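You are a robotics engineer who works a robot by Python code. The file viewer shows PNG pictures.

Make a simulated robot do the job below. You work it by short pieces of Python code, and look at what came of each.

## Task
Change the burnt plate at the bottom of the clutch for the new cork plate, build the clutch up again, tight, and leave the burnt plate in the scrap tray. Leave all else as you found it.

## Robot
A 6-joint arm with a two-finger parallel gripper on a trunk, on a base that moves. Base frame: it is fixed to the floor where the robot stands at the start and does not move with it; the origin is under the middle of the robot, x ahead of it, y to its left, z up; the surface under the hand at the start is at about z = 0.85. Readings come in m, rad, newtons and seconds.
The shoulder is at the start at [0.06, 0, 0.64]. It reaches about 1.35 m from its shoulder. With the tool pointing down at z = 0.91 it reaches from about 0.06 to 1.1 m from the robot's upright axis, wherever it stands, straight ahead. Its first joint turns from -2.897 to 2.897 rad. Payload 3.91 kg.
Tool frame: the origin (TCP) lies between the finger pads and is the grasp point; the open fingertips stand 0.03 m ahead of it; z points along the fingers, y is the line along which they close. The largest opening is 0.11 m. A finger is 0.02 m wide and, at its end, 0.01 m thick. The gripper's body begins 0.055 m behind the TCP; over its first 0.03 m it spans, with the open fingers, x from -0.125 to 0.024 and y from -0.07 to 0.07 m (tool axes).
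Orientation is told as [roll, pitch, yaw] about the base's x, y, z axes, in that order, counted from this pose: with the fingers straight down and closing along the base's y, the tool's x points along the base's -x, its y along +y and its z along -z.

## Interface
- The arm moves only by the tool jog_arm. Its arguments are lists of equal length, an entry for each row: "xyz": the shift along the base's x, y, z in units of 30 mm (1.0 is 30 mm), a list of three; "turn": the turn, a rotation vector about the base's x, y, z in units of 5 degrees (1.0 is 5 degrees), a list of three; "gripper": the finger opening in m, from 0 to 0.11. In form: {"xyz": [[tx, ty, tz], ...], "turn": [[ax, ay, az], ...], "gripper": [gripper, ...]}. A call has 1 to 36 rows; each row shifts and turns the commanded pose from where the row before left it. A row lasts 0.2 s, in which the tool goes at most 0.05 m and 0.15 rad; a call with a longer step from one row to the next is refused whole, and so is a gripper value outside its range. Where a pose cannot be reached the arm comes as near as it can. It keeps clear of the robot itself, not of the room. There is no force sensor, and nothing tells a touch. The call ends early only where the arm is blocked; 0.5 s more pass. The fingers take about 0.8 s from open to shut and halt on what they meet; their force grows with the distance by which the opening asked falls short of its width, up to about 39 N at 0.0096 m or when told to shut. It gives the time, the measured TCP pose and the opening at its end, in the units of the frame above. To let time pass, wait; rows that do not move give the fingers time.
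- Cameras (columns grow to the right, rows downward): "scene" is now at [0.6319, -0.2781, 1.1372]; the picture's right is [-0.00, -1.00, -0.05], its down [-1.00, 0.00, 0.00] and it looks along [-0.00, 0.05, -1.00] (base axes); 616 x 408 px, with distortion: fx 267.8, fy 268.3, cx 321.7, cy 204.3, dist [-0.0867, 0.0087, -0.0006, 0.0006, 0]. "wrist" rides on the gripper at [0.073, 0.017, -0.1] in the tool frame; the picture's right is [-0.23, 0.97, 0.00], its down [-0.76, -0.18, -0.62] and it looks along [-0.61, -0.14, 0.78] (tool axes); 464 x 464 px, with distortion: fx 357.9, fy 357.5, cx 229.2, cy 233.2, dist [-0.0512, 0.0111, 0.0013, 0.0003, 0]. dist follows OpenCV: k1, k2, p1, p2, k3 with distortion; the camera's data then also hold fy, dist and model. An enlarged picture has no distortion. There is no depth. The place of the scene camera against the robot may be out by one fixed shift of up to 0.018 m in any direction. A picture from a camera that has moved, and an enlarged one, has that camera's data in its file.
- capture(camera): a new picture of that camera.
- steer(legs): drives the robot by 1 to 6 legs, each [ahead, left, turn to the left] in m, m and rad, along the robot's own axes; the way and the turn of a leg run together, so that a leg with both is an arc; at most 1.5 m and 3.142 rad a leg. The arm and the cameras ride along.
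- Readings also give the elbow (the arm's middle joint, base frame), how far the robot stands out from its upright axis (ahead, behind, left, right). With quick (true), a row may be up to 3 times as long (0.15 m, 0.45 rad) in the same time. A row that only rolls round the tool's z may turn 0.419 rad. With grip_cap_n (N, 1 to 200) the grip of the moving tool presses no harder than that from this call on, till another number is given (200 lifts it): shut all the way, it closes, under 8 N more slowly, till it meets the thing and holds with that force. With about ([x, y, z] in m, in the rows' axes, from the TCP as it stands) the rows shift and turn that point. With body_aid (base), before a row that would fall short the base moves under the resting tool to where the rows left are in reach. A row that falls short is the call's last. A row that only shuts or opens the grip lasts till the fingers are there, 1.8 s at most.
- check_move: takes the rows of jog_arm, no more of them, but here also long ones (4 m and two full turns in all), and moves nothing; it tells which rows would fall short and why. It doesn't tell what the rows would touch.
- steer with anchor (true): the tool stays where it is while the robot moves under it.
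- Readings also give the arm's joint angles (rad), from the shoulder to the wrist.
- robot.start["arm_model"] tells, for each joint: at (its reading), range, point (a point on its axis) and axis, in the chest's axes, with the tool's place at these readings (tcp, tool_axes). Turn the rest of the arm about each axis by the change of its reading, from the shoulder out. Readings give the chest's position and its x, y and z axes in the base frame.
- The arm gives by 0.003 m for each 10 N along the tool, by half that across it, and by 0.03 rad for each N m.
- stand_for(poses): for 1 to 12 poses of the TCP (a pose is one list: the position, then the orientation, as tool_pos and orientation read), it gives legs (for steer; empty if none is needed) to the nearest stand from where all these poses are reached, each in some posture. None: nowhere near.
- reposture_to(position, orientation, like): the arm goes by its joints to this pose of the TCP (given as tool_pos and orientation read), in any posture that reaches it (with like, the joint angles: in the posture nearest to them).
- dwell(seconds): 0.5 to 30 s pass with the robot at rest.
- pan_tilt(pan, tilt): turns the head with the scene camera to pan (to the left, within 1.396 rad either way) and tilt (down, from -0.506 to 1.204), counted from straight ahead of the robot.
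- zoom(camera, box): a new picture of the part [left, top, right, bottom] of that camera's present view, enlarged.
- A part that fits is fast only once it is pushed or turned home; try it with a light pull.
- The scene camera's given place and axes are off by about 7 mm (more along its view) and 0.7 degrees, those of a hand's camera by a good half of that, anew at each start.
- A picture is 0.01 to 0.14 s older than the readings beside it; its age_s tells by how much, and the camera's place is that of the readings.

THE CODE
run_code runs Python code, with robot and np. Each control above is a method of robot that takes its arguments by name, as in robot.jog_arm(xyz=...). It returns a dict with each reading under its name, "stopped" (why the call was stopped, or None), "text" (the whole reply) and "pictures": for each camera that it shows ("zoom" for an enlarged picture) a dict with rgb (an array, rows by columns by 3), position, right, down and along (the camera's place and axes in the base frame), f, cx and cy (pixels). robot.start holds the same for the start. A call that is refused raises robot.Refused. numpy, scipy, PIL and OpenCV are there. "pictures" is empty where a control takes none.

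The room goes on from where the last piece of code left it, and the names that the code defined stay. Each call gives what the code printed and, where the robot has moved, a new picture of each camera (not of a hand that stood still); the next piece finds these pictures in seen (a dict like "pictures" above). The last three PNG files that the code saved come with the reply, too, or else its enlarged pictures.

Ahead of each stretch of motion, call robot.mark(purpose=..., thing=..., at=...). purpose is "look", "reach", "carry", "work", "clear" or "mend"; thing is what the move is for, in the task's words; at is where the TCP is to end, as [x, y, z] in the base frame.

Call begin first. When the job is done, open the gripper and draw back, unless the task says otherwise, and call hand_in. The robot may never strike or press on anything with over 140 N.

Request:
begin()

```text
The code runs in /workdir/runs/start0.
clock: 0.0
tool_pos: [0.5217, -0.2833, 1.1235]
orientation: [-0.001, 0.0, 0.0]
gripper_width: 0.1098
joint angles: [0.552, -0.08, 0.0, 1.56, 0.0, 1.66, -0.552]
elbow: [0.056, 0.0033, 1.2343]
robot x, y, heading: [0.0017, 0.0015, -0.005]
stands out: [0.649, 0.305, 0.305, 0.354]
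chest position: [0.0614, -0.0013, 0.6392]
chest axes: [[1.0, 0.0, -0.0024], [0.0, 1.0, 0.0009], [0.0024, -0.0009, 1.0]]
head pan, tilt: [0.047, 0.002]
at 0 s; pictures: scene, wrist
```

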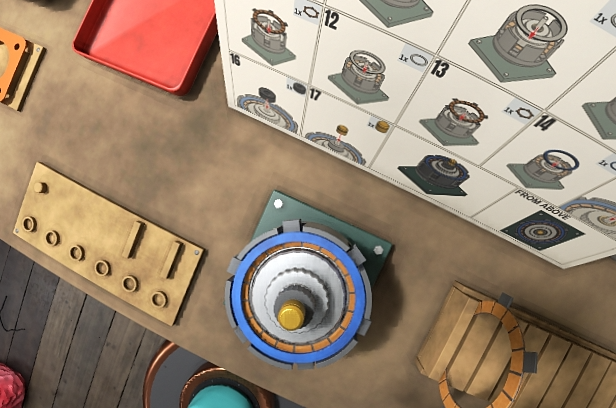

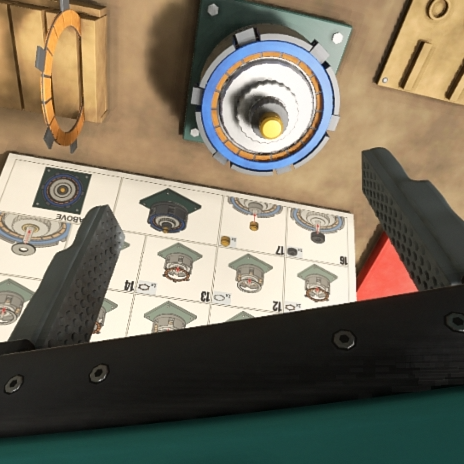

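```python
import json
def show(d, ind=0):
    for k,v in d.items():
        if isinstance(v, dict):
            print(' '*ind+k+':'); show(v, ind+2)
        elif isinstance(v, np.ndarray) and v.size>30:
            print(' '*ind+k, v.shape)
        else:
            print(' '*ind+k, v)
show(robot.start)
print([m for m in dir(robot) if not m.startswith('_')])
r=robot.zoom(camera='scene', box=[200,170,410,390])
r=robot.zoom(camera='scene', box=[210,0,616,280])
show(r)
```

```text
stopped None
text clock: 0.0
tool_pos: [0.5217, -0.2833, 1.1235]
orientation: [-0.001, 0.0, 0.0]
gripper_width: 0.1098
joint angles: [0.552, -0.08, 0.0, 1.56, 0.0, 1.66, -0.552]
elbow: [0.056, 0.0033, 1.2343]
robot x, y, heading: [0.0017, 0.0015, -0.005]
stands out: [0.649, 0.305, 0.305, 0.354]
chest position: [0.0614, -0.0013, 0.6392]
chest axes: [[1.0, 0.0, -0.0024], [0.0, 1.0, 0.0009], [0.0024, -0.0009, 1.0]]
head pan, tilt: [0.047, 0.002]
clock 0.0
tool_pos [0.5217, -0.2833, 1.1235]
orientation [-0.001, 0.0, 0.0]
gripper_width 0.1098
joint angles [0.552, -0.08, 0.0, 1.56, 0.0, 1.66, -0.552]
elbow [0.056, 0.0033, 1.2343]
robot x, y, heading [0.0017, 0.0015, -0.005]
stands out [0.649, 0.305, 0.305, 0.354]
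chest position [0.0614, -0.0013, 0.6392]
chest axes [[1.0, 0.0, -0.0024], [0.0, 1.0, 0.0009], [0.0024, -0.0009, 1.0]]
head pan, tilt [0.047, 0.002]
pictures:
  scene:
    position [ 0.6319 -0.2781  1.1372]
    right [-2.000e-04 -9.988e-01 -4.840e-02]
    down [-1.      0.      0.0024]
    along [-0.0024  0.0484 -0.9988]
    f 267.8
    cx 321.7
    cy 204.3
    fy 268.3
    dist [-0.0867  0.0087 -0.0006  0.0006  0.    ]
    model radial
    age_s 0.039
    rgb (408, 616, 3)
  wrist:
    position [ 0.4492 -0.266   1.2233]
    right [0.2265 0.974  0.0012]
    down [ 0.7621 -0.178   0.6225]
    along [ 0.6066 -0.1401 -0.7826]
    f 357.9
    cx 229.2
    cy 233.2
    fy 357.5
    dist [-0.0512  0.0111  0.0013  0.0003  0.    ]
    model radial
    age_s 0.016
    rgb (464, 464, 3)
arm_model:
  at [0.5517, -0.08063, 0.0, 1.56067, 0.0007, 1.65998, -0.55152]
  range [[-2.86234, 2.86234], [-1.46608, 2.05949], [0.0, 0.0], [0.03491, 2.56563], [-2.86234, 2.86234], [-2.00713, 2.00713], [-3.00197, 3.00197]]
  point [[-0.0012, 0.0004, -0.1493], [-0.0015, 0.0006, 0.0007], [-0.0141, 0.0082, 0.1779], [-0.0044, 0.002, 0.5953], [0.1404, -0.0872, 0.6576], [0.4559, -0.2814, 0.6923], [0.4562, -0.2815, 0.6223]]
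  axis [[0.0024, -0.0009, -1.0], [0.5242, 0.8516, 0.0005], [0.0, 0.0, 0.0], [0.5242, 0.8516, 0.0005], [0.8479, -0.5219, 0.0932], [0.5241, 0.8516, 0.0012], [0.0042, -0.0011, -1.0]]
  slides [False, False, False, False, False, False, False]
  tcp [0.4568, -0.2816, 0.4873]
  tool_axes [[-1.0, 0.0001, -0.0042], [0.0001, 1.0, -0.0011], [0.0042, -0.0011, -1.0]]
['Refused', 'start']
stopped None
text 1.25 times; it has an f, cx and cy of its own
1.25 times; it has an f, cx and cy of its own 
pictures:
  zoom:
    position [ 0.6319 -0.2781  1.1372]
    right [-2.000e-04 -9.988e-01 -4.840e-02]
    down [-1.      0.      0.0024]
    along [-0.0024  0.0484 -0.9988]
    f 334.5
    cx 164.1
    cy 303.1
    age_s 0.039
    rgb (411, 616, 3)
at 0 s; pictures: 002_zoom.png, 003_zoom.png
```

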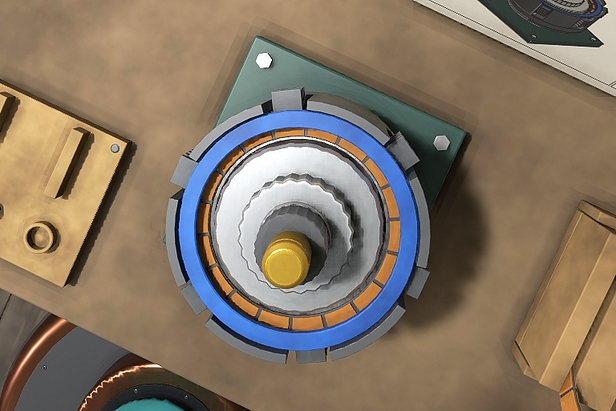

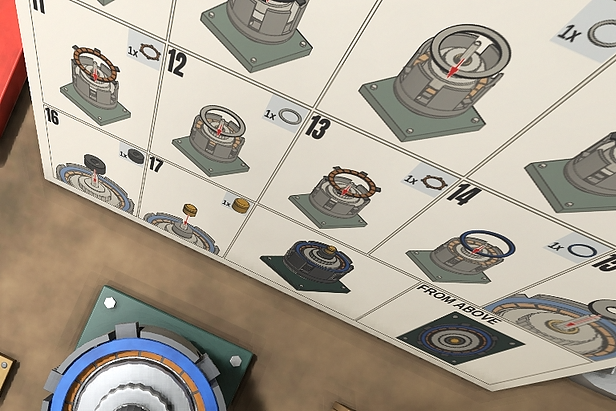

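```python
r=robot.zoom(camera='scene', box=[0,150,220,340])
r=robot.zoom(camera='scene', box=[400,260,616,408])
r=robot.zoom(camera='wrist', box=[170,0,370,200])
```

```text
at 0 s; pictures: 004_zoom.png, 005_zoom.png, 006_zoom.png
```

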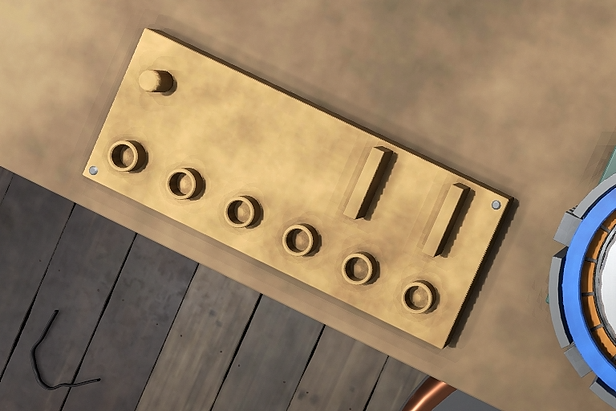

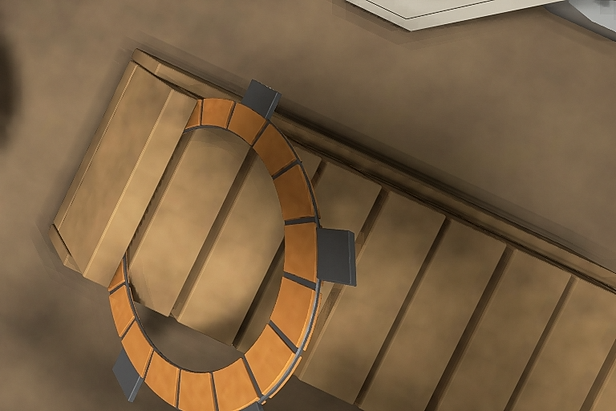

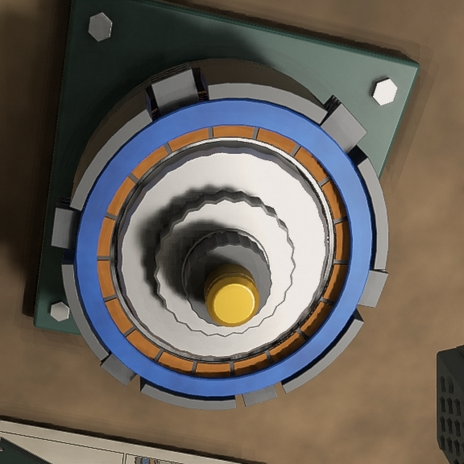

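```python
robot.mark(purpose='look', thing='instruction sheet', at=[0.5217,-0.2833,1.1235])
r=robot.pan_tilt(pan=-0.35, tilt=-0.5)
show(r)
```

```text
stopped None
text clock: 1.3
tool_pos: [0.5218, -0.2833, 1.1232]
orientation: [0.001, 0.002, 0.0]
gripper_width: 0.1098
joint angles: [0.552, -0.08, 0.0, 1.56, 0.002, 1.662, -0.552]
elbow: [0.056, 0.0033, 1.2343]
robot x, y, heading: [0.0017, 0.0015, -0.005]
stands out: [0.685, 0.305, 0.305, 0.354]
chest position: [0.0614, -0.0013, 0.6392]
chest axes: [[1.0, 0.0, -0.0024], [0.0, 1.0, 0.0009], [0.0024, -0.0009, 1.0]]
head pan, tilt: [-0.351, -0.499]
clock 1.3
tool_pos [0.5218, -0.2833, 1.1232]
orientation [0.001, 0.002, 0.0]
gripper_width 0.1098
joint angles [0.552, -0.08, 0.0, 1.56, 0.002, 1.662, -0.552]
elbow [0.056, 0.0033, 1.2343]
robot x, y, heading [0.0017, 0.0015, -0.005]
stands out [0.685, 0.305, 0.305, 0.354]
chest position [0.0614, -0.0013, 0.6392]
chest axes [[1.0, 0.0, -0.0024], [0.0, 1.0, 0.0009], [0.0024, -0.0009, 1.0]]
head pan, tilt [-0.351, -0.499]
pictures:
at 1 s; pictures: scene, wrist
```

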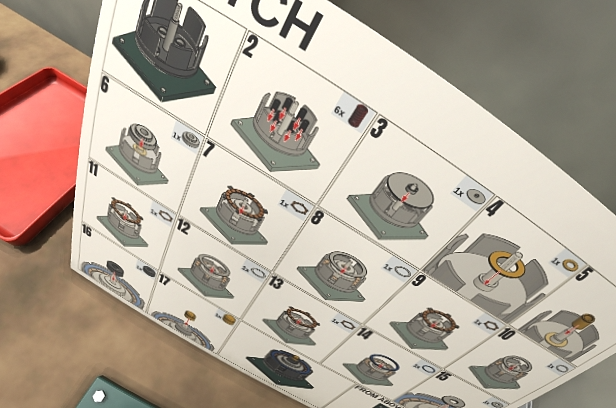

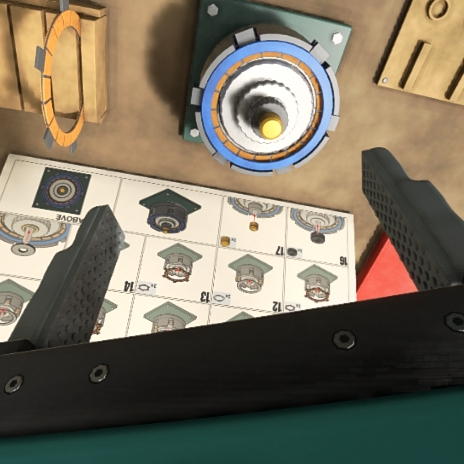

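```python
show(seen)
import cv2
from PIL import Image
P={}
P['s0']=robot.start['pictures']['scene']; P['w0']=robot.start['pictures']['wrist']; P['s1']=seen['scene']
r=robot.zoom(camera='scene', box=[90,0,380,190])
r=robot.zoom(camera='scene', box=[330,120,616,390])
r=robot.zoom(camera='scene', box=[70,90,330,350])
```

```text
scene:
  position [ 0.6848 -0.3145  1.1681]
  right [ 4.000e-04 -9.399e-01  3.416e-01]
  down [-0.8788 -0.1633 -0.4483]
  along [ 0.4771 -0.3    -0.8261]
  f 267.8
  cx 321.7
  cy 204.3
  fy 268.3
  dist [-0.0867  0.0087 -0.0006  0.0006  0.    ]
  model radial
  age_s 0.04
  rgb (408, 616, 3)
wrist:
  position [ 0.4494 -0.2661  1.2231]
  right [0.2265 0.974  0.0018]
  down [ 0.7627 -0.1785  0.6216]
  along [ 0.6058 -0.1394 -0.7833]
  f 357.9
  cx 229.2
  cy 233.2
  fy 357.5
  dist [-0.0512  0.0111  0.0013  0.0003  0.    ]
  model radial
  age_s 0.017
  rgb (464, 464, 3)
at 1 s; pictures: 009_zoom.png, 010_zoom.png, 011_zoom.png
```

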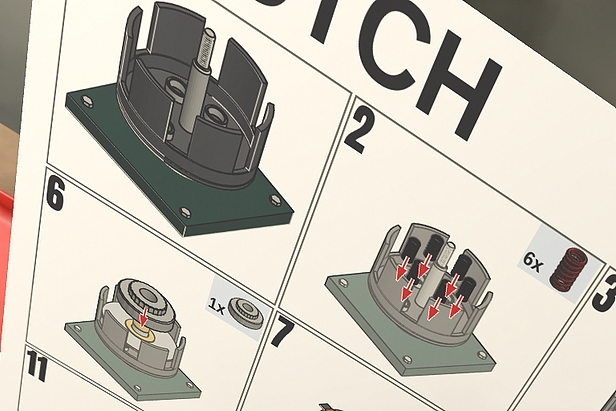

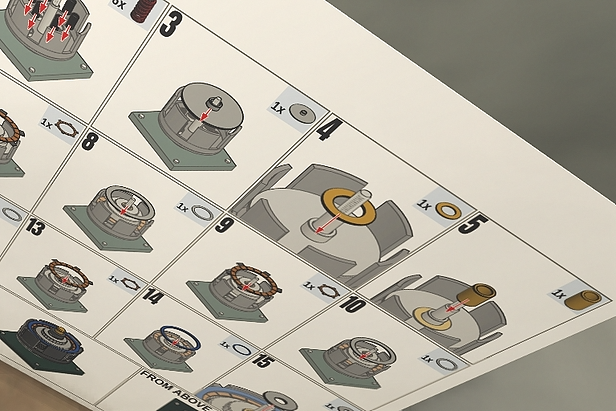

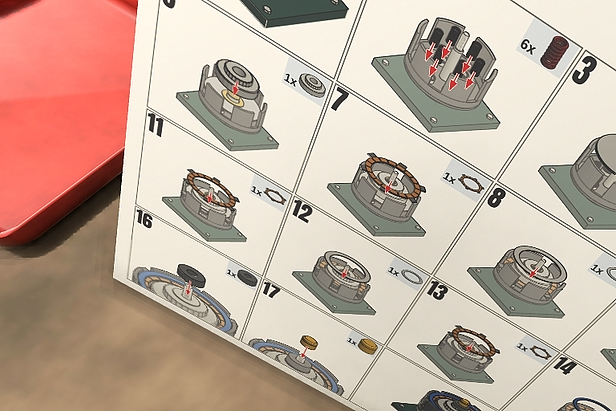

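```python
def KD(p):
    K=np.array([[p['f'],0,p['cx']],[0,p.get('fy',p['f']),p['cy']],[0,0,1.]])
    D=np.array(p['dist'],float) if 'dist' in p and p['dist'] is not None else np.zeros(5)
    return K,D
def Rc(p):
    M=np.array([p['right'],p['down'],p['along']],float)
    U,_,Vt=np.linalg.svd(M); return U@Vt
def ray(p,u,v):
    K,D=KD(p)
    n=cv2.undistortPointsIter(np.array([[[u,v]]],float),K,D,None,None,(cv2.TERM_CRITERIA_COUNT|cv2.TERM_CRITERIA_EPS,50,1e-9))[0,0]
    d=Rc(p).T@np.array([n[0],n[1],1.]); return np.array(p['position'],float), d/np.linalg.norm(d)
def proj(p,X):
    X=np.atleast_2d(np.array(X,float)); K,D=KD(p)
    c=(X-np.array(p['position']))@Rc(p).T
    x=c[:,0]/c[:,2]; y=c[:,1]/c[:,2]; r2=x*x+y*y
    k=1+D[0]*r2+D[1]*r2*r2+D[4]*r2**3
    xd=x*k+2*D[2]*x*y+D[3]*(r2+2*x*x); yd=y*k+D[2]*(r2+2*y*y)+2*D[3]*x*y
    return np.stack([K[0,0]*xd+K[0,2],K[1,1]*yd+K[1,2]],1)
def onz(p,u,v,z):
    o,d=ray(p,u,v); return o+d*(z-o[2])/d[2]
def tri(obs):
    A=np.zeros((3,3)); b=np.zeros(3); rs=[]
    for p,u,v in obs:
        o,d=ray(p,u,v); M=np.eye(3)-np.outer(d,d); A+=M; b+=M@o; rs.append((o,M))
    X=np.linalg.solve(A,b); return X,[round(float(np.linalg.norm(M@(X-o))),4) for o,M in rs]
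np.set_printoptions(precision=4,suppress=True,linewidth=160)
# sheet corners
print(tri([(P['s0'],228,107),(P['s1'],71,267),(P['w0'],353,213)]))
print(tri([(P['s0'],563,268),(P['w0'],8,152)]))
print('bolt',tri([(P['s0'],278,203),(P['s1'],99,396),(P['w0'],338,38)]))
print('bolt2',tri([(P['s0'],378,249),(P['w0'],195,132)]))
print('cap',tri([(P['s0'],290,318),(P['w0'],270,130)]))
```

```text
(array([ 0.7414, -0.1653,  0.854 ]), [0.0054, 0.0047, 0.0061])
(array([ 0.5607, -0.5417,  0.852 ]), [0.008, 0.008])
bolt (array([ 0.6068, -0.1352,  0.5676]), [0.0336, 0.0147, 0.0237])
bolt2 (array([ 0.5858, -0.3279,  0.8666]), [0.006, 0.006])
cap (array([ 0.5583, -0.2548,  0.9703]), [0.0052, 0.0052])
at 1 s; pictures: none, as the robot has not moved
```

```python
p=P['s1']
def line_n(p,a,b):
    n=np.cross(ray(p,*a)[1],ray(p,*b)[1]); return n/np.linalg.norm(n)
# vertical sheet direction from left edge and a grid line; horizontal from bottom edge and top grid line
nv1=line_n(p,(71,267),(103,2)); nv2=line_n(p,(378,117),(262,330))
v=np.cross(nv1,nv2); v/=np.linalg.norm(v); v*=np.sign(v[2]); print(v)
nh1=line_n(p,(71,267),(280,403)); nh2=line_n(p,(252,33),(578,276))
h=np.cross(nh1,nh2); h/=np.linalg.norm(h); h*=-np.sign(h[1]); print(h, h@v)
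O=onz(p,71,267,0.854); print(O)
v=v-h*(h@v); v/=np.linalg.norm(v)
SH=(O,h,v)
def sheet_uv(p,u,w):
    o,d=ray(p,u,w); n=np.cross(h,v); X=o+d*((O-o)@n)/(d@n); return (X-O)@h,(X-O)@v
for q in [(252,33),(378,117),(578,276),(209,135),(178,215)]: print(q,sheet_uv(p,*q))
def rect(p,a0,a1,b0,b1,s):
    A,B=np.meshgrid(np.arange(a0,a1,1/s),np.arange(b1,b0,-1/s))
    X=O+A.reshape(-1,1)*h+B.reshape(-1,1)*v
    uv=proj(p,X).astype(np.float32)
    return cv2.remap(p['rgb'],uv[:,0].reshape(A.shape),uv[:,1].reshape(A.shape),cv2.INTER_CUBIC)
Image.fromarray(rect(p,-0.01,0.45,-0.01,0.36,2400)).save('sheet.png')
```

```text
[ 0.5529 -0.1685  0.816 ]
[-0.4616 -0.8866 -0.0305] -0.13065723531419443
[ 0.7458 -0.163   0.854 ]
(252, 33) (np.float64(0.07225321914146823), np.float64(0.27062411945217557))
(378, 117) (np.float64(0.16243538401932864), np.float64(0.27245082318477754))
(578, 276) (np.float64(0.34206228957256174), np.float64(0.2706241194521756))
(209, 135) (np.float64(0.07628430757080179), np.float64(0.20119657552129766))
(178, 215) (np.float64(0.08016483269131752), np.float64(0.1312473884407882))
at 1 s; pictures: sheet.png
```

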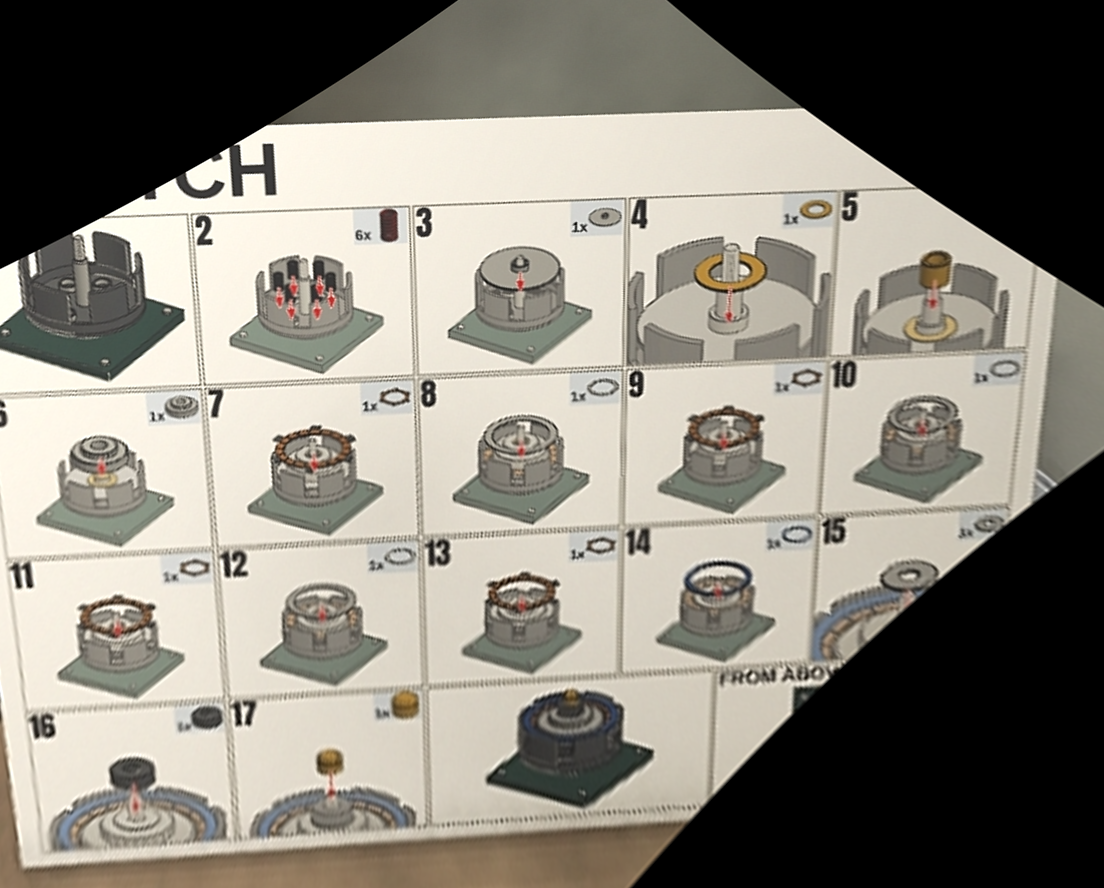

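```python
# homography from the rectified picture's grid corners
src=np.float32([[1,0],[4,0],[4,3],[1,3]])
def rp(x,y): return (-0.01+x/2400, 0.36-y/2400)
dstab=np.float32([rp(192,214),rp(839,191),rp(811,672),rp(228,700)])
Hh=cv2.getPerspectiveTransform(src,dstab)
def panel(cam,p,c,r,size=520,w=1):
    cs=cv2.perspectiveTransform(np.float32([[[c,r],[c+w,r],[c+w,r+1],[c,r+1]]]),Hh)[0]
    X=O+cs[:,:1]*h+cs[:,1:]*v
    uv=proj(p,X); lo=np.maximum(uv.min(0)-4,0); hi=np.minimum(uv.max(0)+4,[616,408])
    z=robot.zoom(camera=cam,box=[int(lo[0]),int(lo[1]),int(hi[0]),int(hi[1])])['pictures']['zoom']
    q=proj(z,X).astype(np.float32)
    M=cv2.getPerspectiveTransform(q,np.float32([[0,0],[size*w,0],[size*w,size*0.85],[0,size*0.85]]))
    return cv2.warpPerspective(z['rgb'],M,(int(size*w),int(size*0.85)),flags=cv2.INTER_CUBIC)
ims={}
for n in range(1,19):
    c,r=(n-1)%5,(n-1)//5
    ims[n]=panel('scene',P['s1'],c,r)
for k,ns in enumerate([(1,2,3,4,5,6),(7,8,9,10,11,12),(13,14,15,16,17,18)]):
    Image.fromarray(np.vstack([np.hstack([ims[n] for n in ns[:3]]),np.hstack([ims[n] for n in ns[3:]])])).save(f'pan{k}.png')
```

```text
at 1 s; pictures: pan0.png, pan1.png, pan2.png
```

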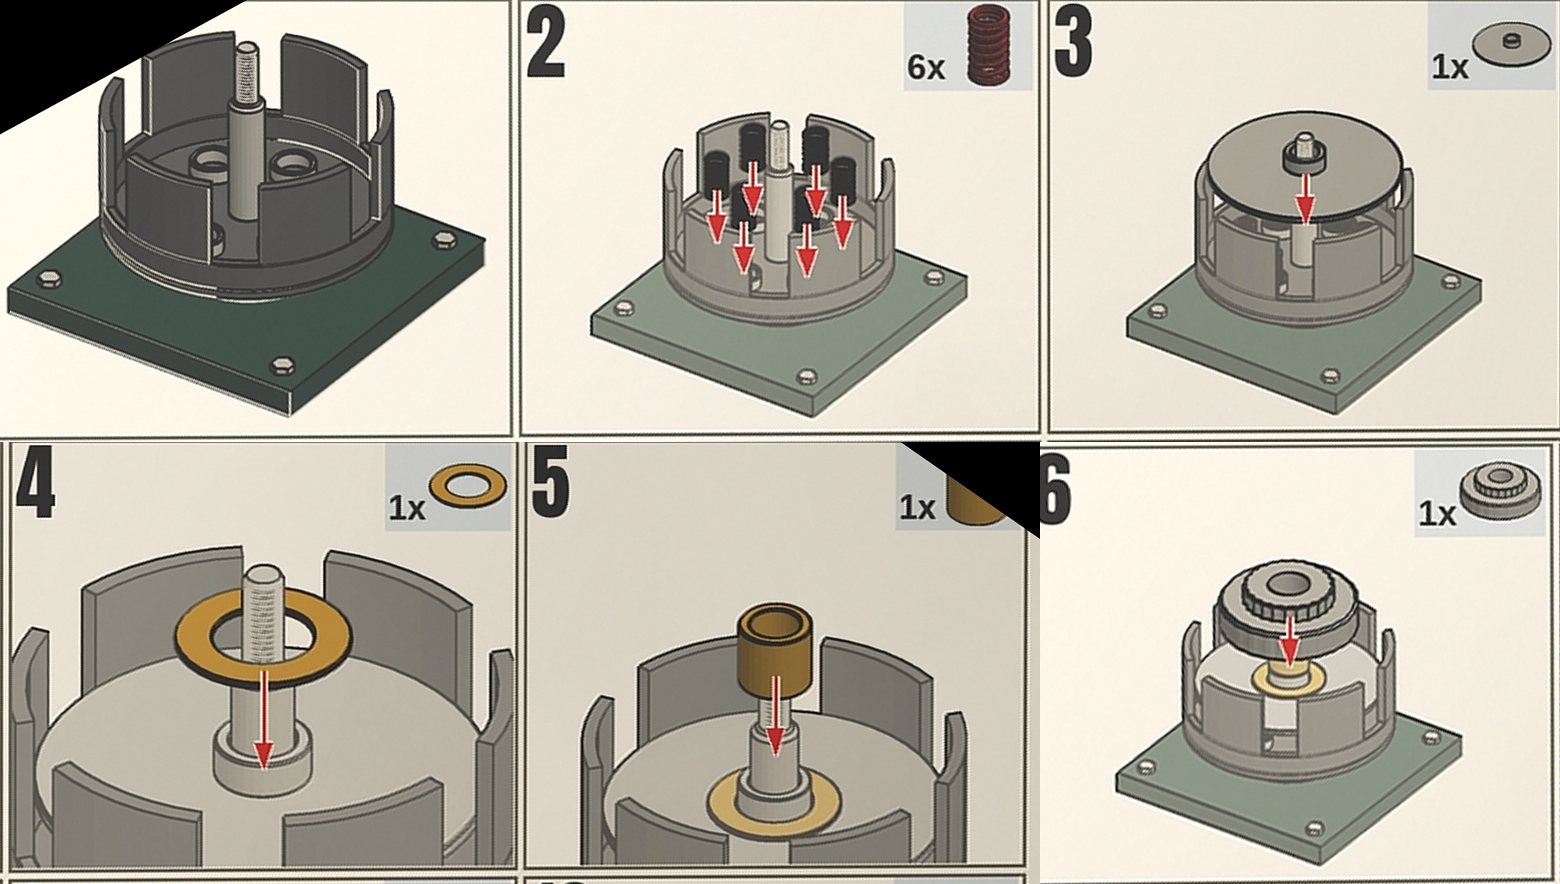

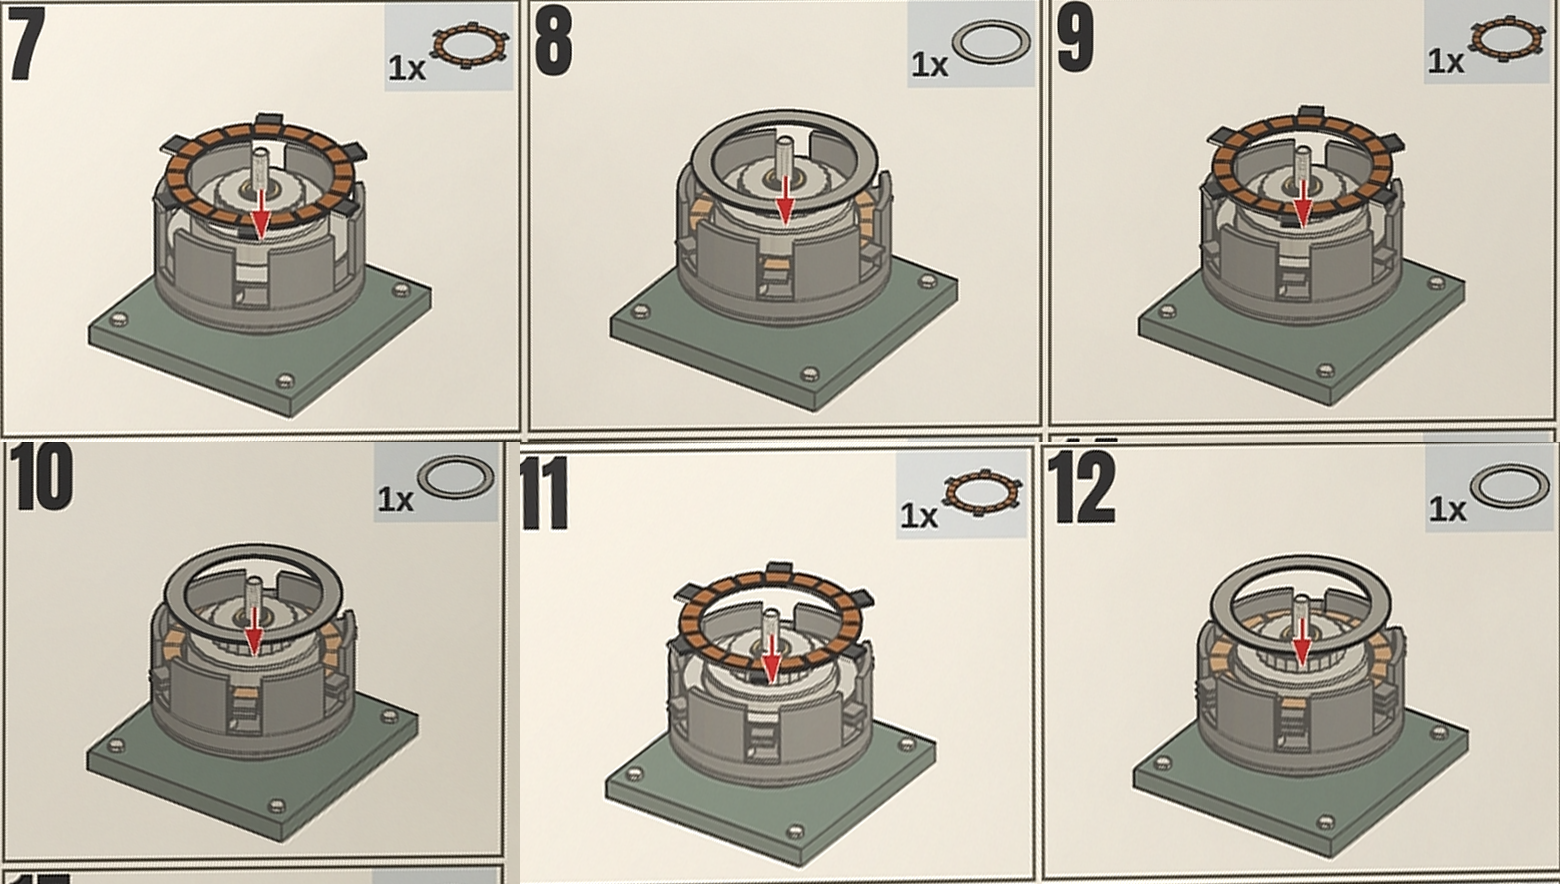

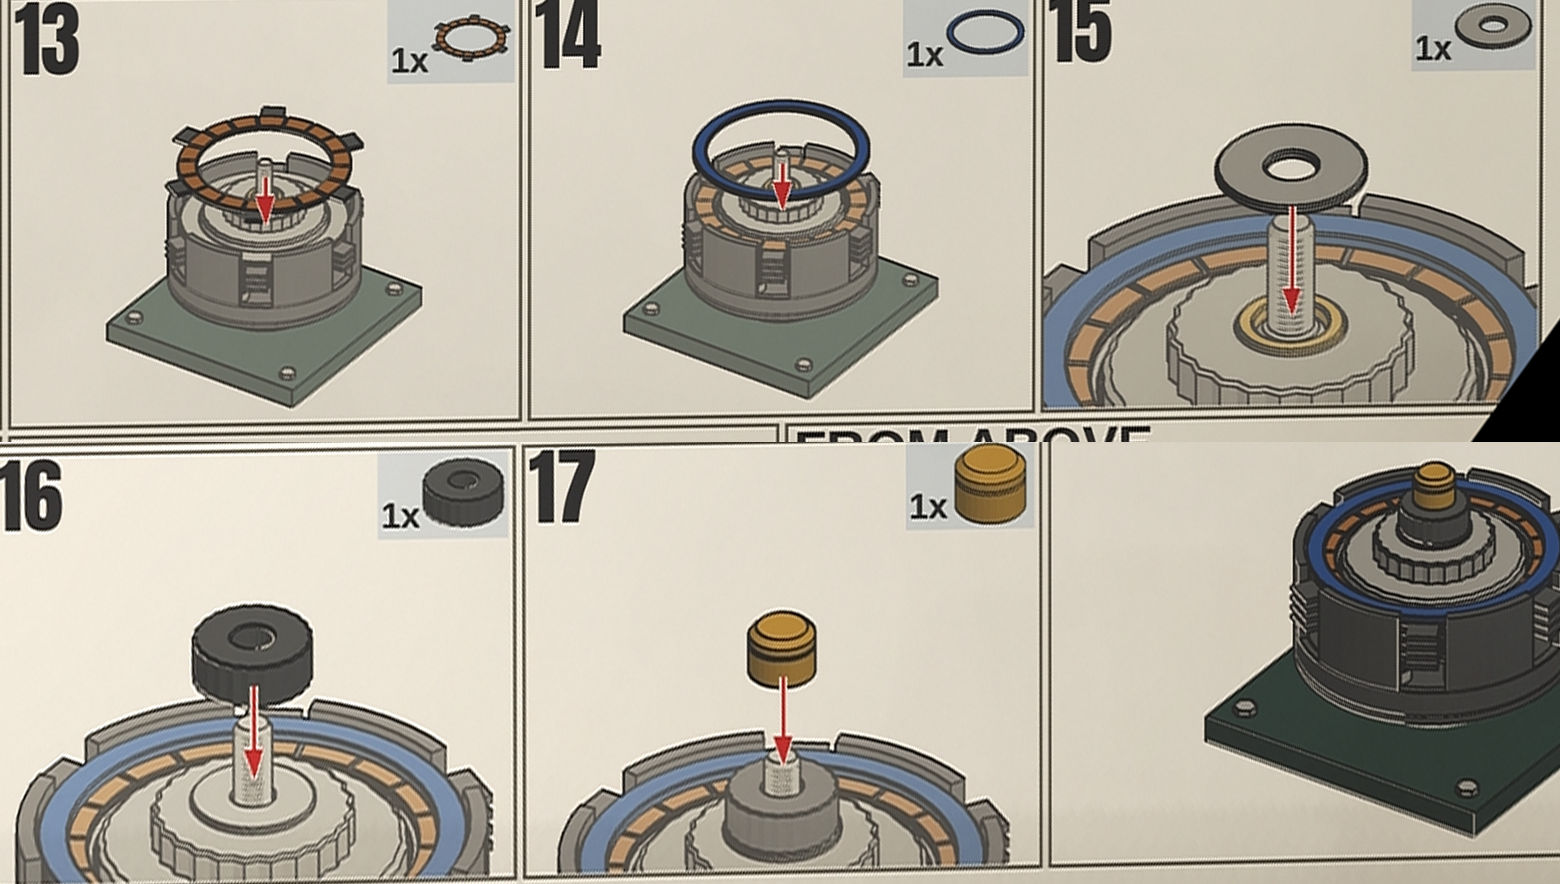

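```python
robot.mark(purpose='look', thing='plate rack', at=[0.5217,-0.2833,1.1235])
r=robot.pan_tilt(pan=-0.55, tilt=0.4)
P['s2']=robot.capture(camera='scene')['pictures']['scene']
show(P['s2'])
```

```text
position [ 0.5851 -0.3444  1.1532]
right [ 0.0007 -0.8544  0.5195]
down [-0.9207  0.2022  0.3338]
along [-0.3902 -0.4786 -0.7866]
f 267.8
cx 321.7
cy 204.3
fy 268.3
dist [-0.0867  0.0087 -0.0006  0.0006  0.    ]
model radial
age_s 0.046
rgb (408, 616, 3)
at 3 s; pictures: scene, wrist
```

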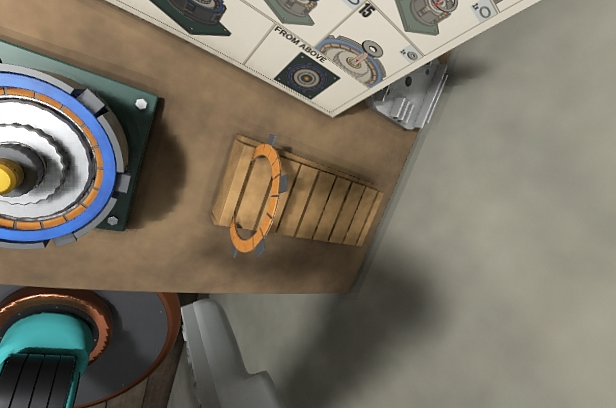

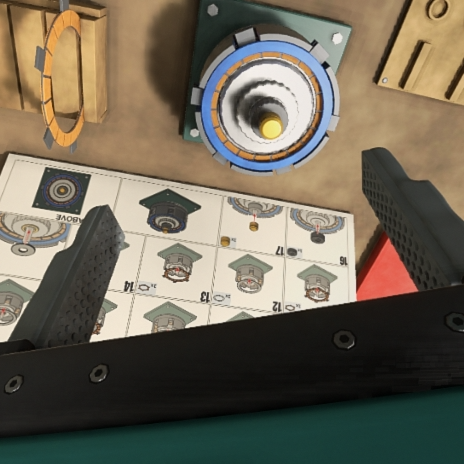

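```python
def Z(cam,box,name=None):
    z=robot.zoom(camera=cam,box=[int(b) for b in box])['pictures']['zoom']
    if name: P[name]=z
    return z
def save(name,*ims):
    hh=max(i.shape[0] for i in ims)
    Image.fromarray(np.hstack([np.pad(i,((0,hh-i.shape[0]),(0,0),(0,0))) for i in ims])).save(name+'.png')
def up(im,s): return cv2.resize(im,None,fx=s,fy=s,interpolation=cv2.INTER_CUBIC)
a=Z('scene',[200,120,400,260],'s2rack'); b=Z('scene',[0,40,180,260],'s2cl'); c=Z('scene',[270,40,350,110],'s2above')
save('a',up(a['rgb'],2)); save('b',b['rgb'],c['rgb'])
robot.mark(purpose='look', thing='scrap tray', at=[0.5217,-0.2833,1.1235])
r=robot.pan_tilt(pan=0.8, tilt=0.0)
P['s3']=robot.capture(camera='scene')['pictures']['scene']
show(P['s3'])
```

```text
position [ 0.6322 -0.2004  1.1719]
right [-0.0012 -0.6968 -0.7173]
down [-1.     -0.0005  0.0021]
along [-0.0019  0.7173 -0.6968]
f 267.8
cx 321.7
cy 204.3
fy 268.3
dist [-0.0867  0.0087 -0.0006  0.0006  0.    ]
model radial
age_s 0.019
rgb (408, 616, 3)
at 5 s; pictures: scene, wrist, a.png, b.png
```

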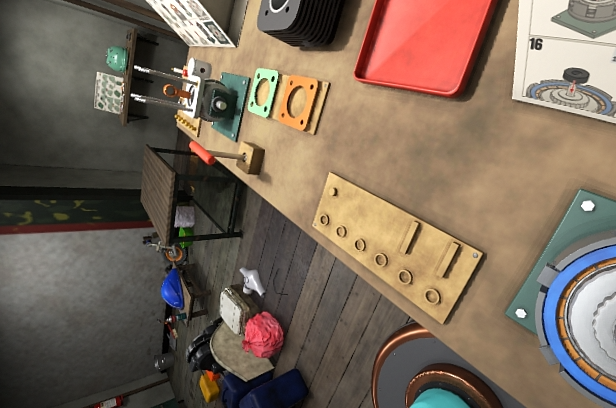

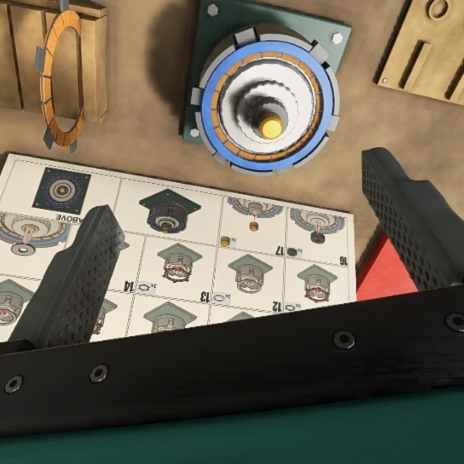

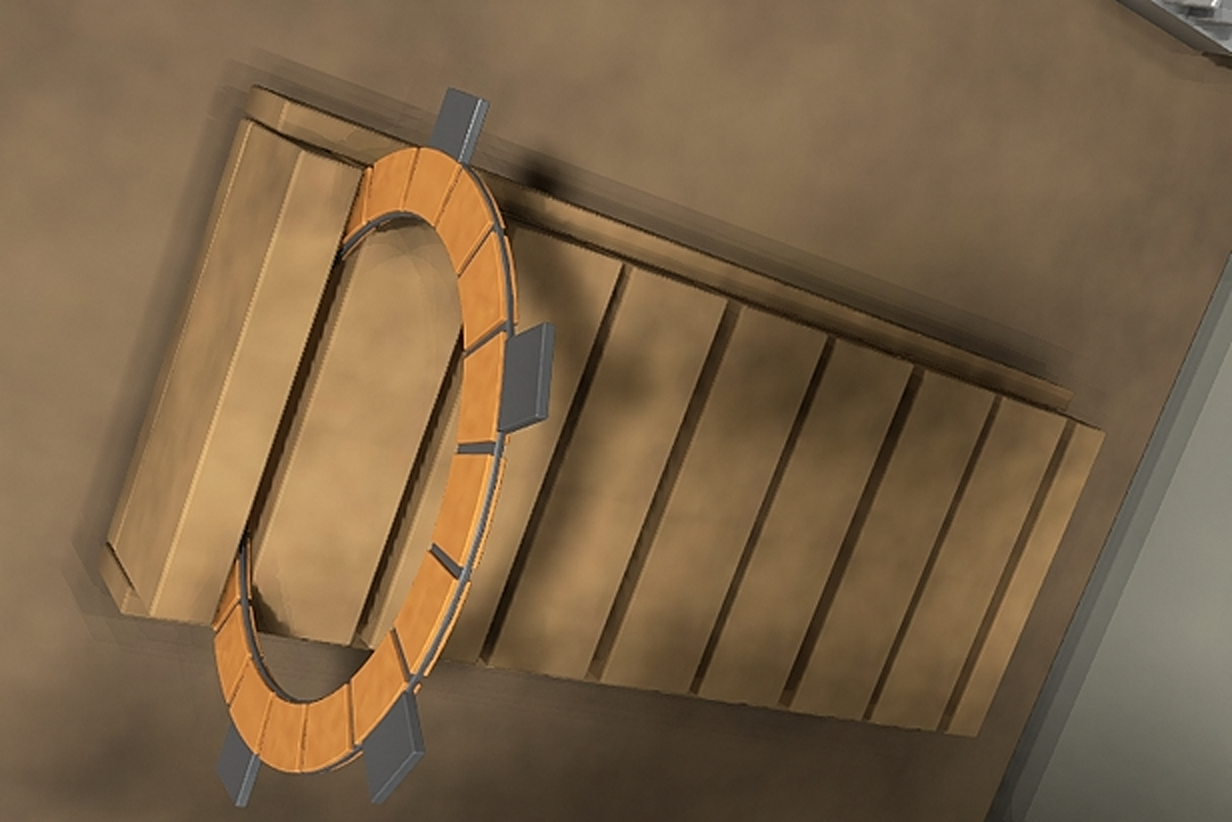

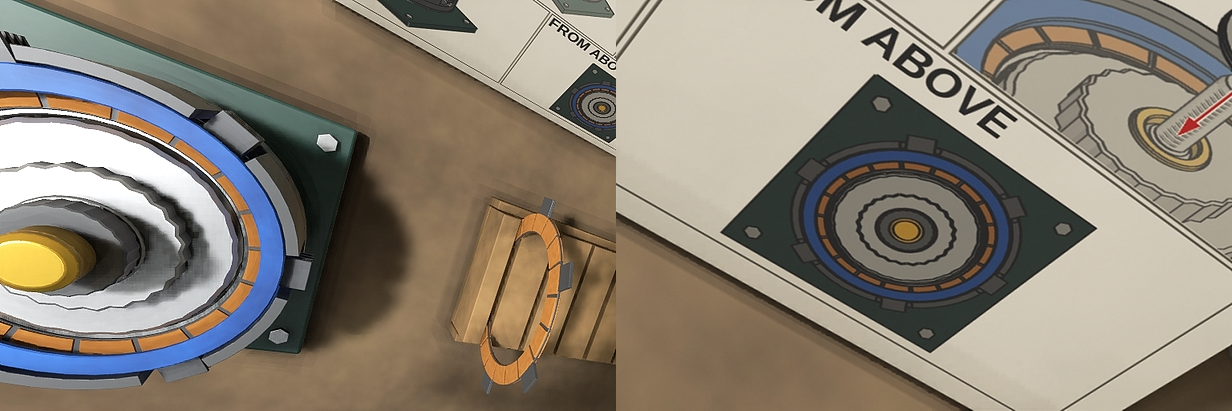

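```python
a=Z('scene',[340,0,520,120],'s3tray'); b=Z('scene',[300,160,500,330],'s3board'); c=Z('scene',[490,180,616,408],'s3cl')
save('a',a['rgb'],b['rgb'],c['rgb'])
robot.mark(purpose='look', thing='clutch', at=[0.5217,-0.2833,1.1235])
r=robot.pan_tilt(pan=0.0, tilt=0.4)
P['s4']=robot.capture(camera='scene')['pictures']['scene']
show(P['s4']); print(r['text'])
```

```text
position [ 0.585  -0.2834  1.1362]
right [-0.0002 -1.     -0.0031]
down [-0.9202 -0.0011  0.3914]
along [-0.3914  0.0029 -0.9202]
f 267.8
cx 321.7
cy 204.3
fy 268.3
dist [-0.0867  0.0087 -0.0006  0.0006  0.    ]
model radial
age_s 0.021
rgb (408, 616, 3)
clock: 6.4
tool_pos: [0.5218, -0.2833, 1.1232]
orientation: [0.001, 0.002, 0.0]
gripper_width: 0.1098
joint angles: [0.552, -0.08, 0.0, 1.56, 0.002, 1.662, -0.552]
elbow: [0.056, 0.0033, 1.2343]
robot x, y, heading: [0.0017, 0.0015, -0.005]
stands out: [0.637, 0.305, 0.305, 0.354]
chest position: [0.0614, -0.0013, 0.6392]
chest axes: [[1.0, 0.0, -0.0024], [0.0, 1.0, 0.0009], [0.0024, -0.0009, 1.0]]
head pan, tilt: [0.002, 0.401]
at 6 s; pictures: scene, wrist, a.png
```

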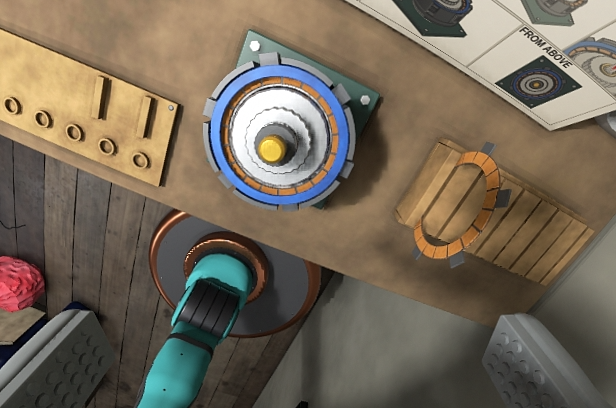

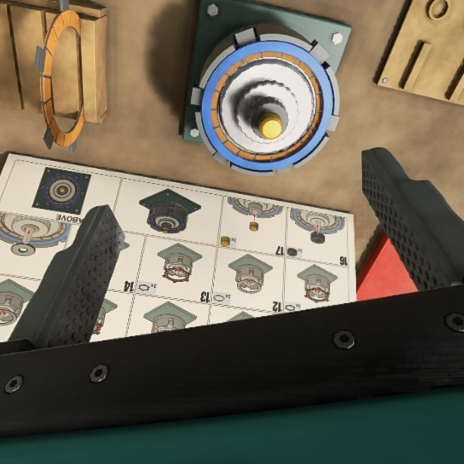

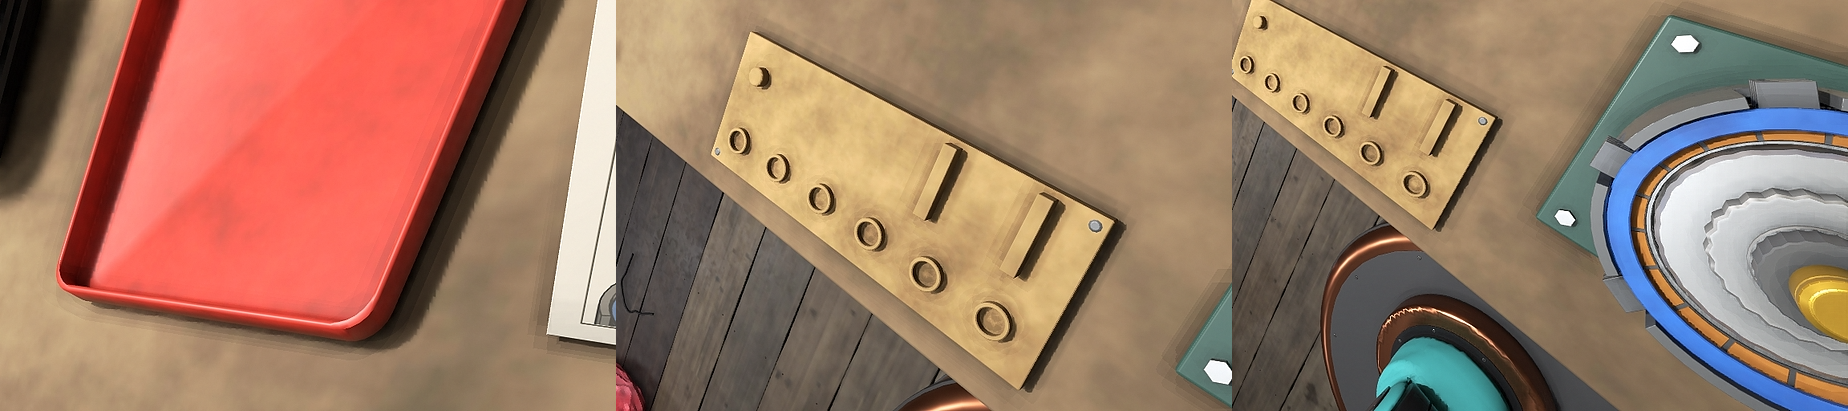

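```python
a=Z('scene',[0,290,150,408],'s4fl'); b=Z('scene',[466,290,616,408],'s4fr'); c=Z('scene',[190,20,390,220],'s4cl')
save('a',a['rgb'],b['rgb'])
d=Z('wrist',[0,190,170,360],'w0fl'); e=Z('wrist',[300,135,464,300],'w0fr')
save('b',d['rgb'],e['rgb'])
c2=Z('scene',[200,45,360,215],'s4cl2')
save('c',up(c2['rgb'],2))
```

```text
at 6 s; pictures: a.png, b.png, c.png
```

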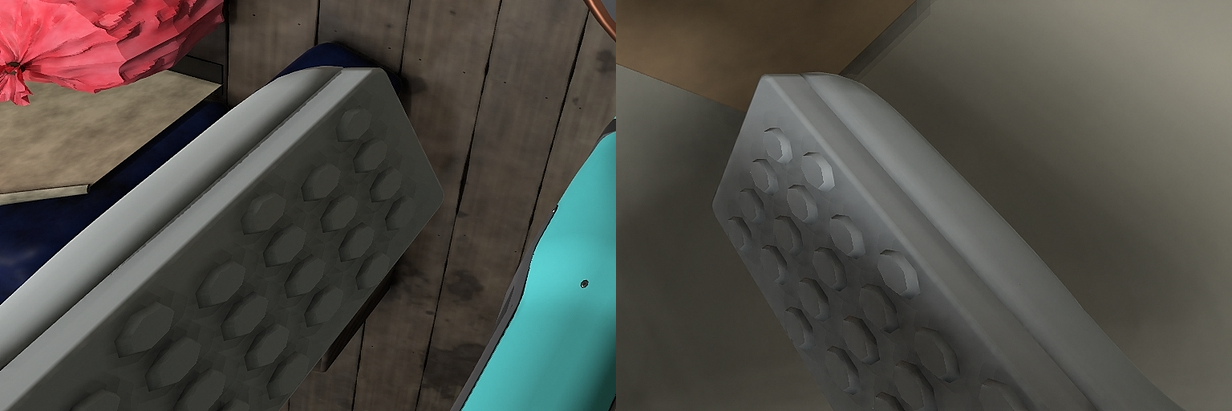

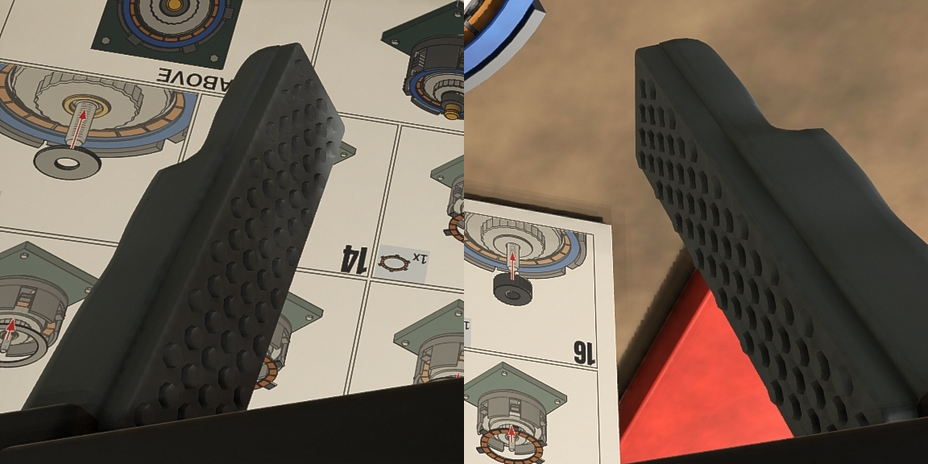

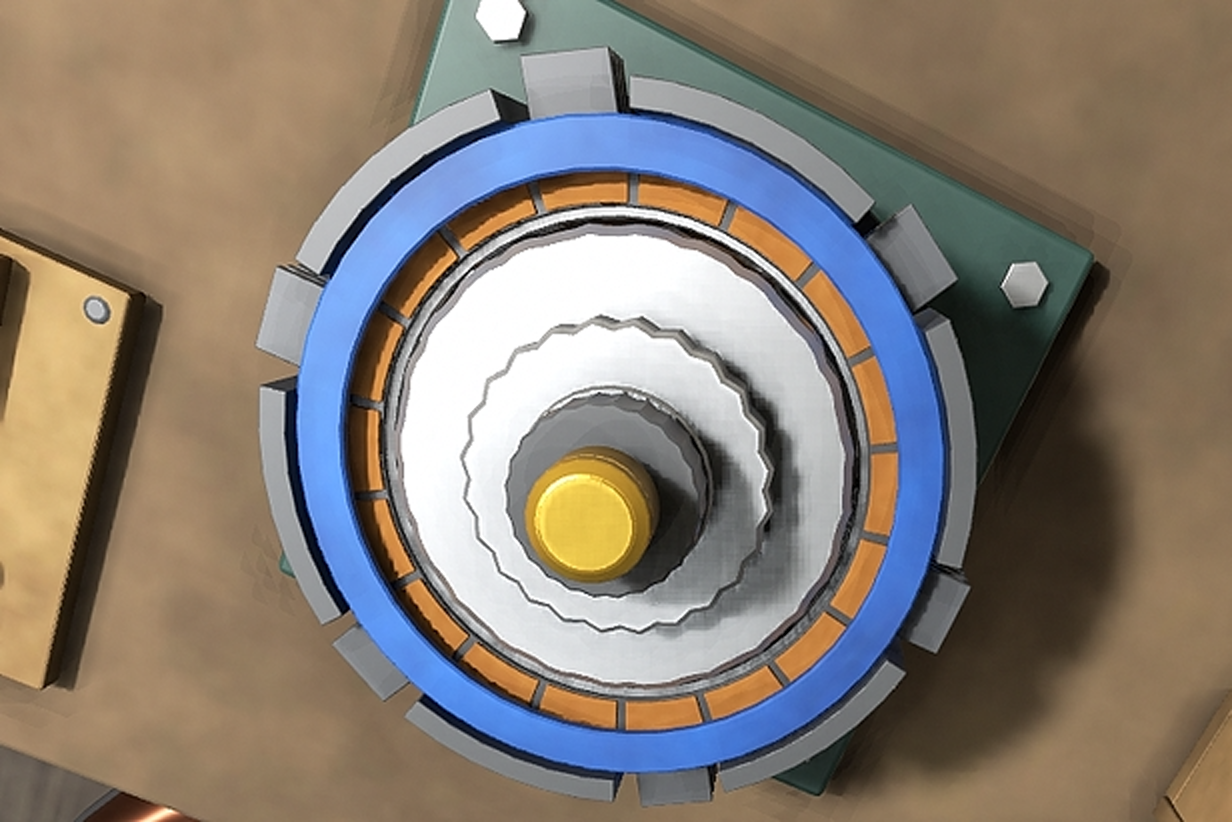

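```python
from scipy.spatial.transform import Rotation as Rot
from scipy.optimize import least_squares
R0=np.diag([-1.,1.,-1.])
def Rtool(o): return Rot.from_euler('xyz',o).as_matrix()@R0
def crop(p,u,v,r=12,s=12,mark=True):
    im=p['rgb']; M=np.array([[s,0,-(u-r)*s],[0,s,-(v-r)*s]],float)
    o=cv2.warpAffine(im,M,(2*r*s,2*r*s),flags=cv2.INTER_CUBIC)
    if mark: cv2.drawMarker(o,(r*s,r*s),(255,0,0),cv2.MARKER_CROSS,14,1)
    return o
def blob(p,u,v,r=8):
    g=p['rgb'].astype(float).min(2)
    for it in range(3):
        x0,y0=int(round(u)),int(round(v)); w=g[max(y0-r,0):y0+r+1,max(x0-r,0):x0+r+1]
        yy,xx=np.mgrid[max(y0-r,0):max(y0-r,0)+w.shape[0],max(x0-r,0):max(x0-r,0)+w.shape[1]]
        lo=np.percentile(w,30); hi=np.percentile(w,93); m=np.clip((w-(lo+0.3*(hi-lo)))/(0.3*(hi-lo)),0,1)
        u,v=(m*xx).sum()/m.sum(),(m*yy).sum()/m.sum()
    return round(u,2),round(v,2)
OB={'B1':{'s0':(278,203),'s1':(99,396),'s3':(587,206),'s4':(255,46)},
'B2':{'s0':(378,249),'w0':(195,132),'s2':(141,104),'s4':(365,100)},
'B3':{'w0':(213,8),'s2':(113,221)},'B4':{'w0':(338,38),'s3':(521,313)}}
for k in OB:
    for n in OB[k]: OB[k][n]=blob(P[n],*OB[k][n])
OB.update({'S1':{'s0':(198,251),'s3':(475,256),'s4':(171,107),'w0':(384,80)},
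'R1':{'s0':(159,299),'s3':(432,296),'s4':(140,160),'w0':(437,8)},
'R2':{'s0':(130,284),'s3':(405,276),'s4':(107,146)},
'R4':{'s0':(76,252),'s3':(360,245),'s4':(42,118)},
'BL':{'s0':(228,107),'s1':(71,267),'w0':(353,213),'s3':(512,99)},
'BR':{'s0':(563,268),'w0':(8,152),'s2':(333,117),'s4':(550,131)}})
tiles=[]
for k in OB:
    for n in OB[k]:
        t=crop(P[n],*OB[k][n],r=10,s=9); cv2.putText(t,k+' '+n,(2,14),0,0.5,(0,255,0),1); tiles.append(t)
def grid(tiles,nc):
    tiles=list(tiles)
    while len(tiles)%nc: tiles.append(np.zeros_like(tiles[0]))
    return np.vstack([np.hstack(tiles[i:i+nc]) for i in range(0,len(tiles),nc)])
save('a',grid(tiles,7)); print(OB)
```

```text
{'B1': {'s0': (np.float64(277.69), np.float64(203.06)), 's1': (np.float64(98.19), np.float64(395.89)), 's3': (np.float64(587.3), np.float64(205.39)), 's4': (np.float64(254.22), np.float64(45.26))}, 'B2': {'s0': (np.float64(378.15), np.float64(249.47)), 'w0': (np.float64(198.64), np.float64(132.11)), 's2': (np.float64(140.67), np.float64(103.14)), 's4': (np.float64(364.74), np.float64(99.14))}, 'B3': {'w0': (np.float64(212.6), np.float64(9.31)), 's2': (np.float64(108.85), np.float64(217.23))}, 'B4': {'w0': (np.float64(337.48), np.float64(37.99)), 's3': (np.float64(520.28), np.float64(312.88))}, 'S1': {'s0': (198, 251), 's3': (475, 256), 's4': (171, 107), 'w0': (384, 80)}, 'R1': {'s0': (159, 299), 's3': (432, 296), 's4': (140, 160), 'w0': (437, 8)}, 'R2': {'s0': (130, 284), 's3': (405, 276), 's4': (107, 146)}, 'R4': {'s0': (76, 252), 's3': (360, 245), 's4': (42, 118)}, 'BL': {'s0': (228, 107), 's1': (71, 267), 'w0': (353, 213), 's3': (512, 99)}, 'BR': {'s0': (563, 268), 'w0': (8, 152), 's2': (333, 117), 's4': (550, 131)}}
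at 6 s; pictures: a.png
```

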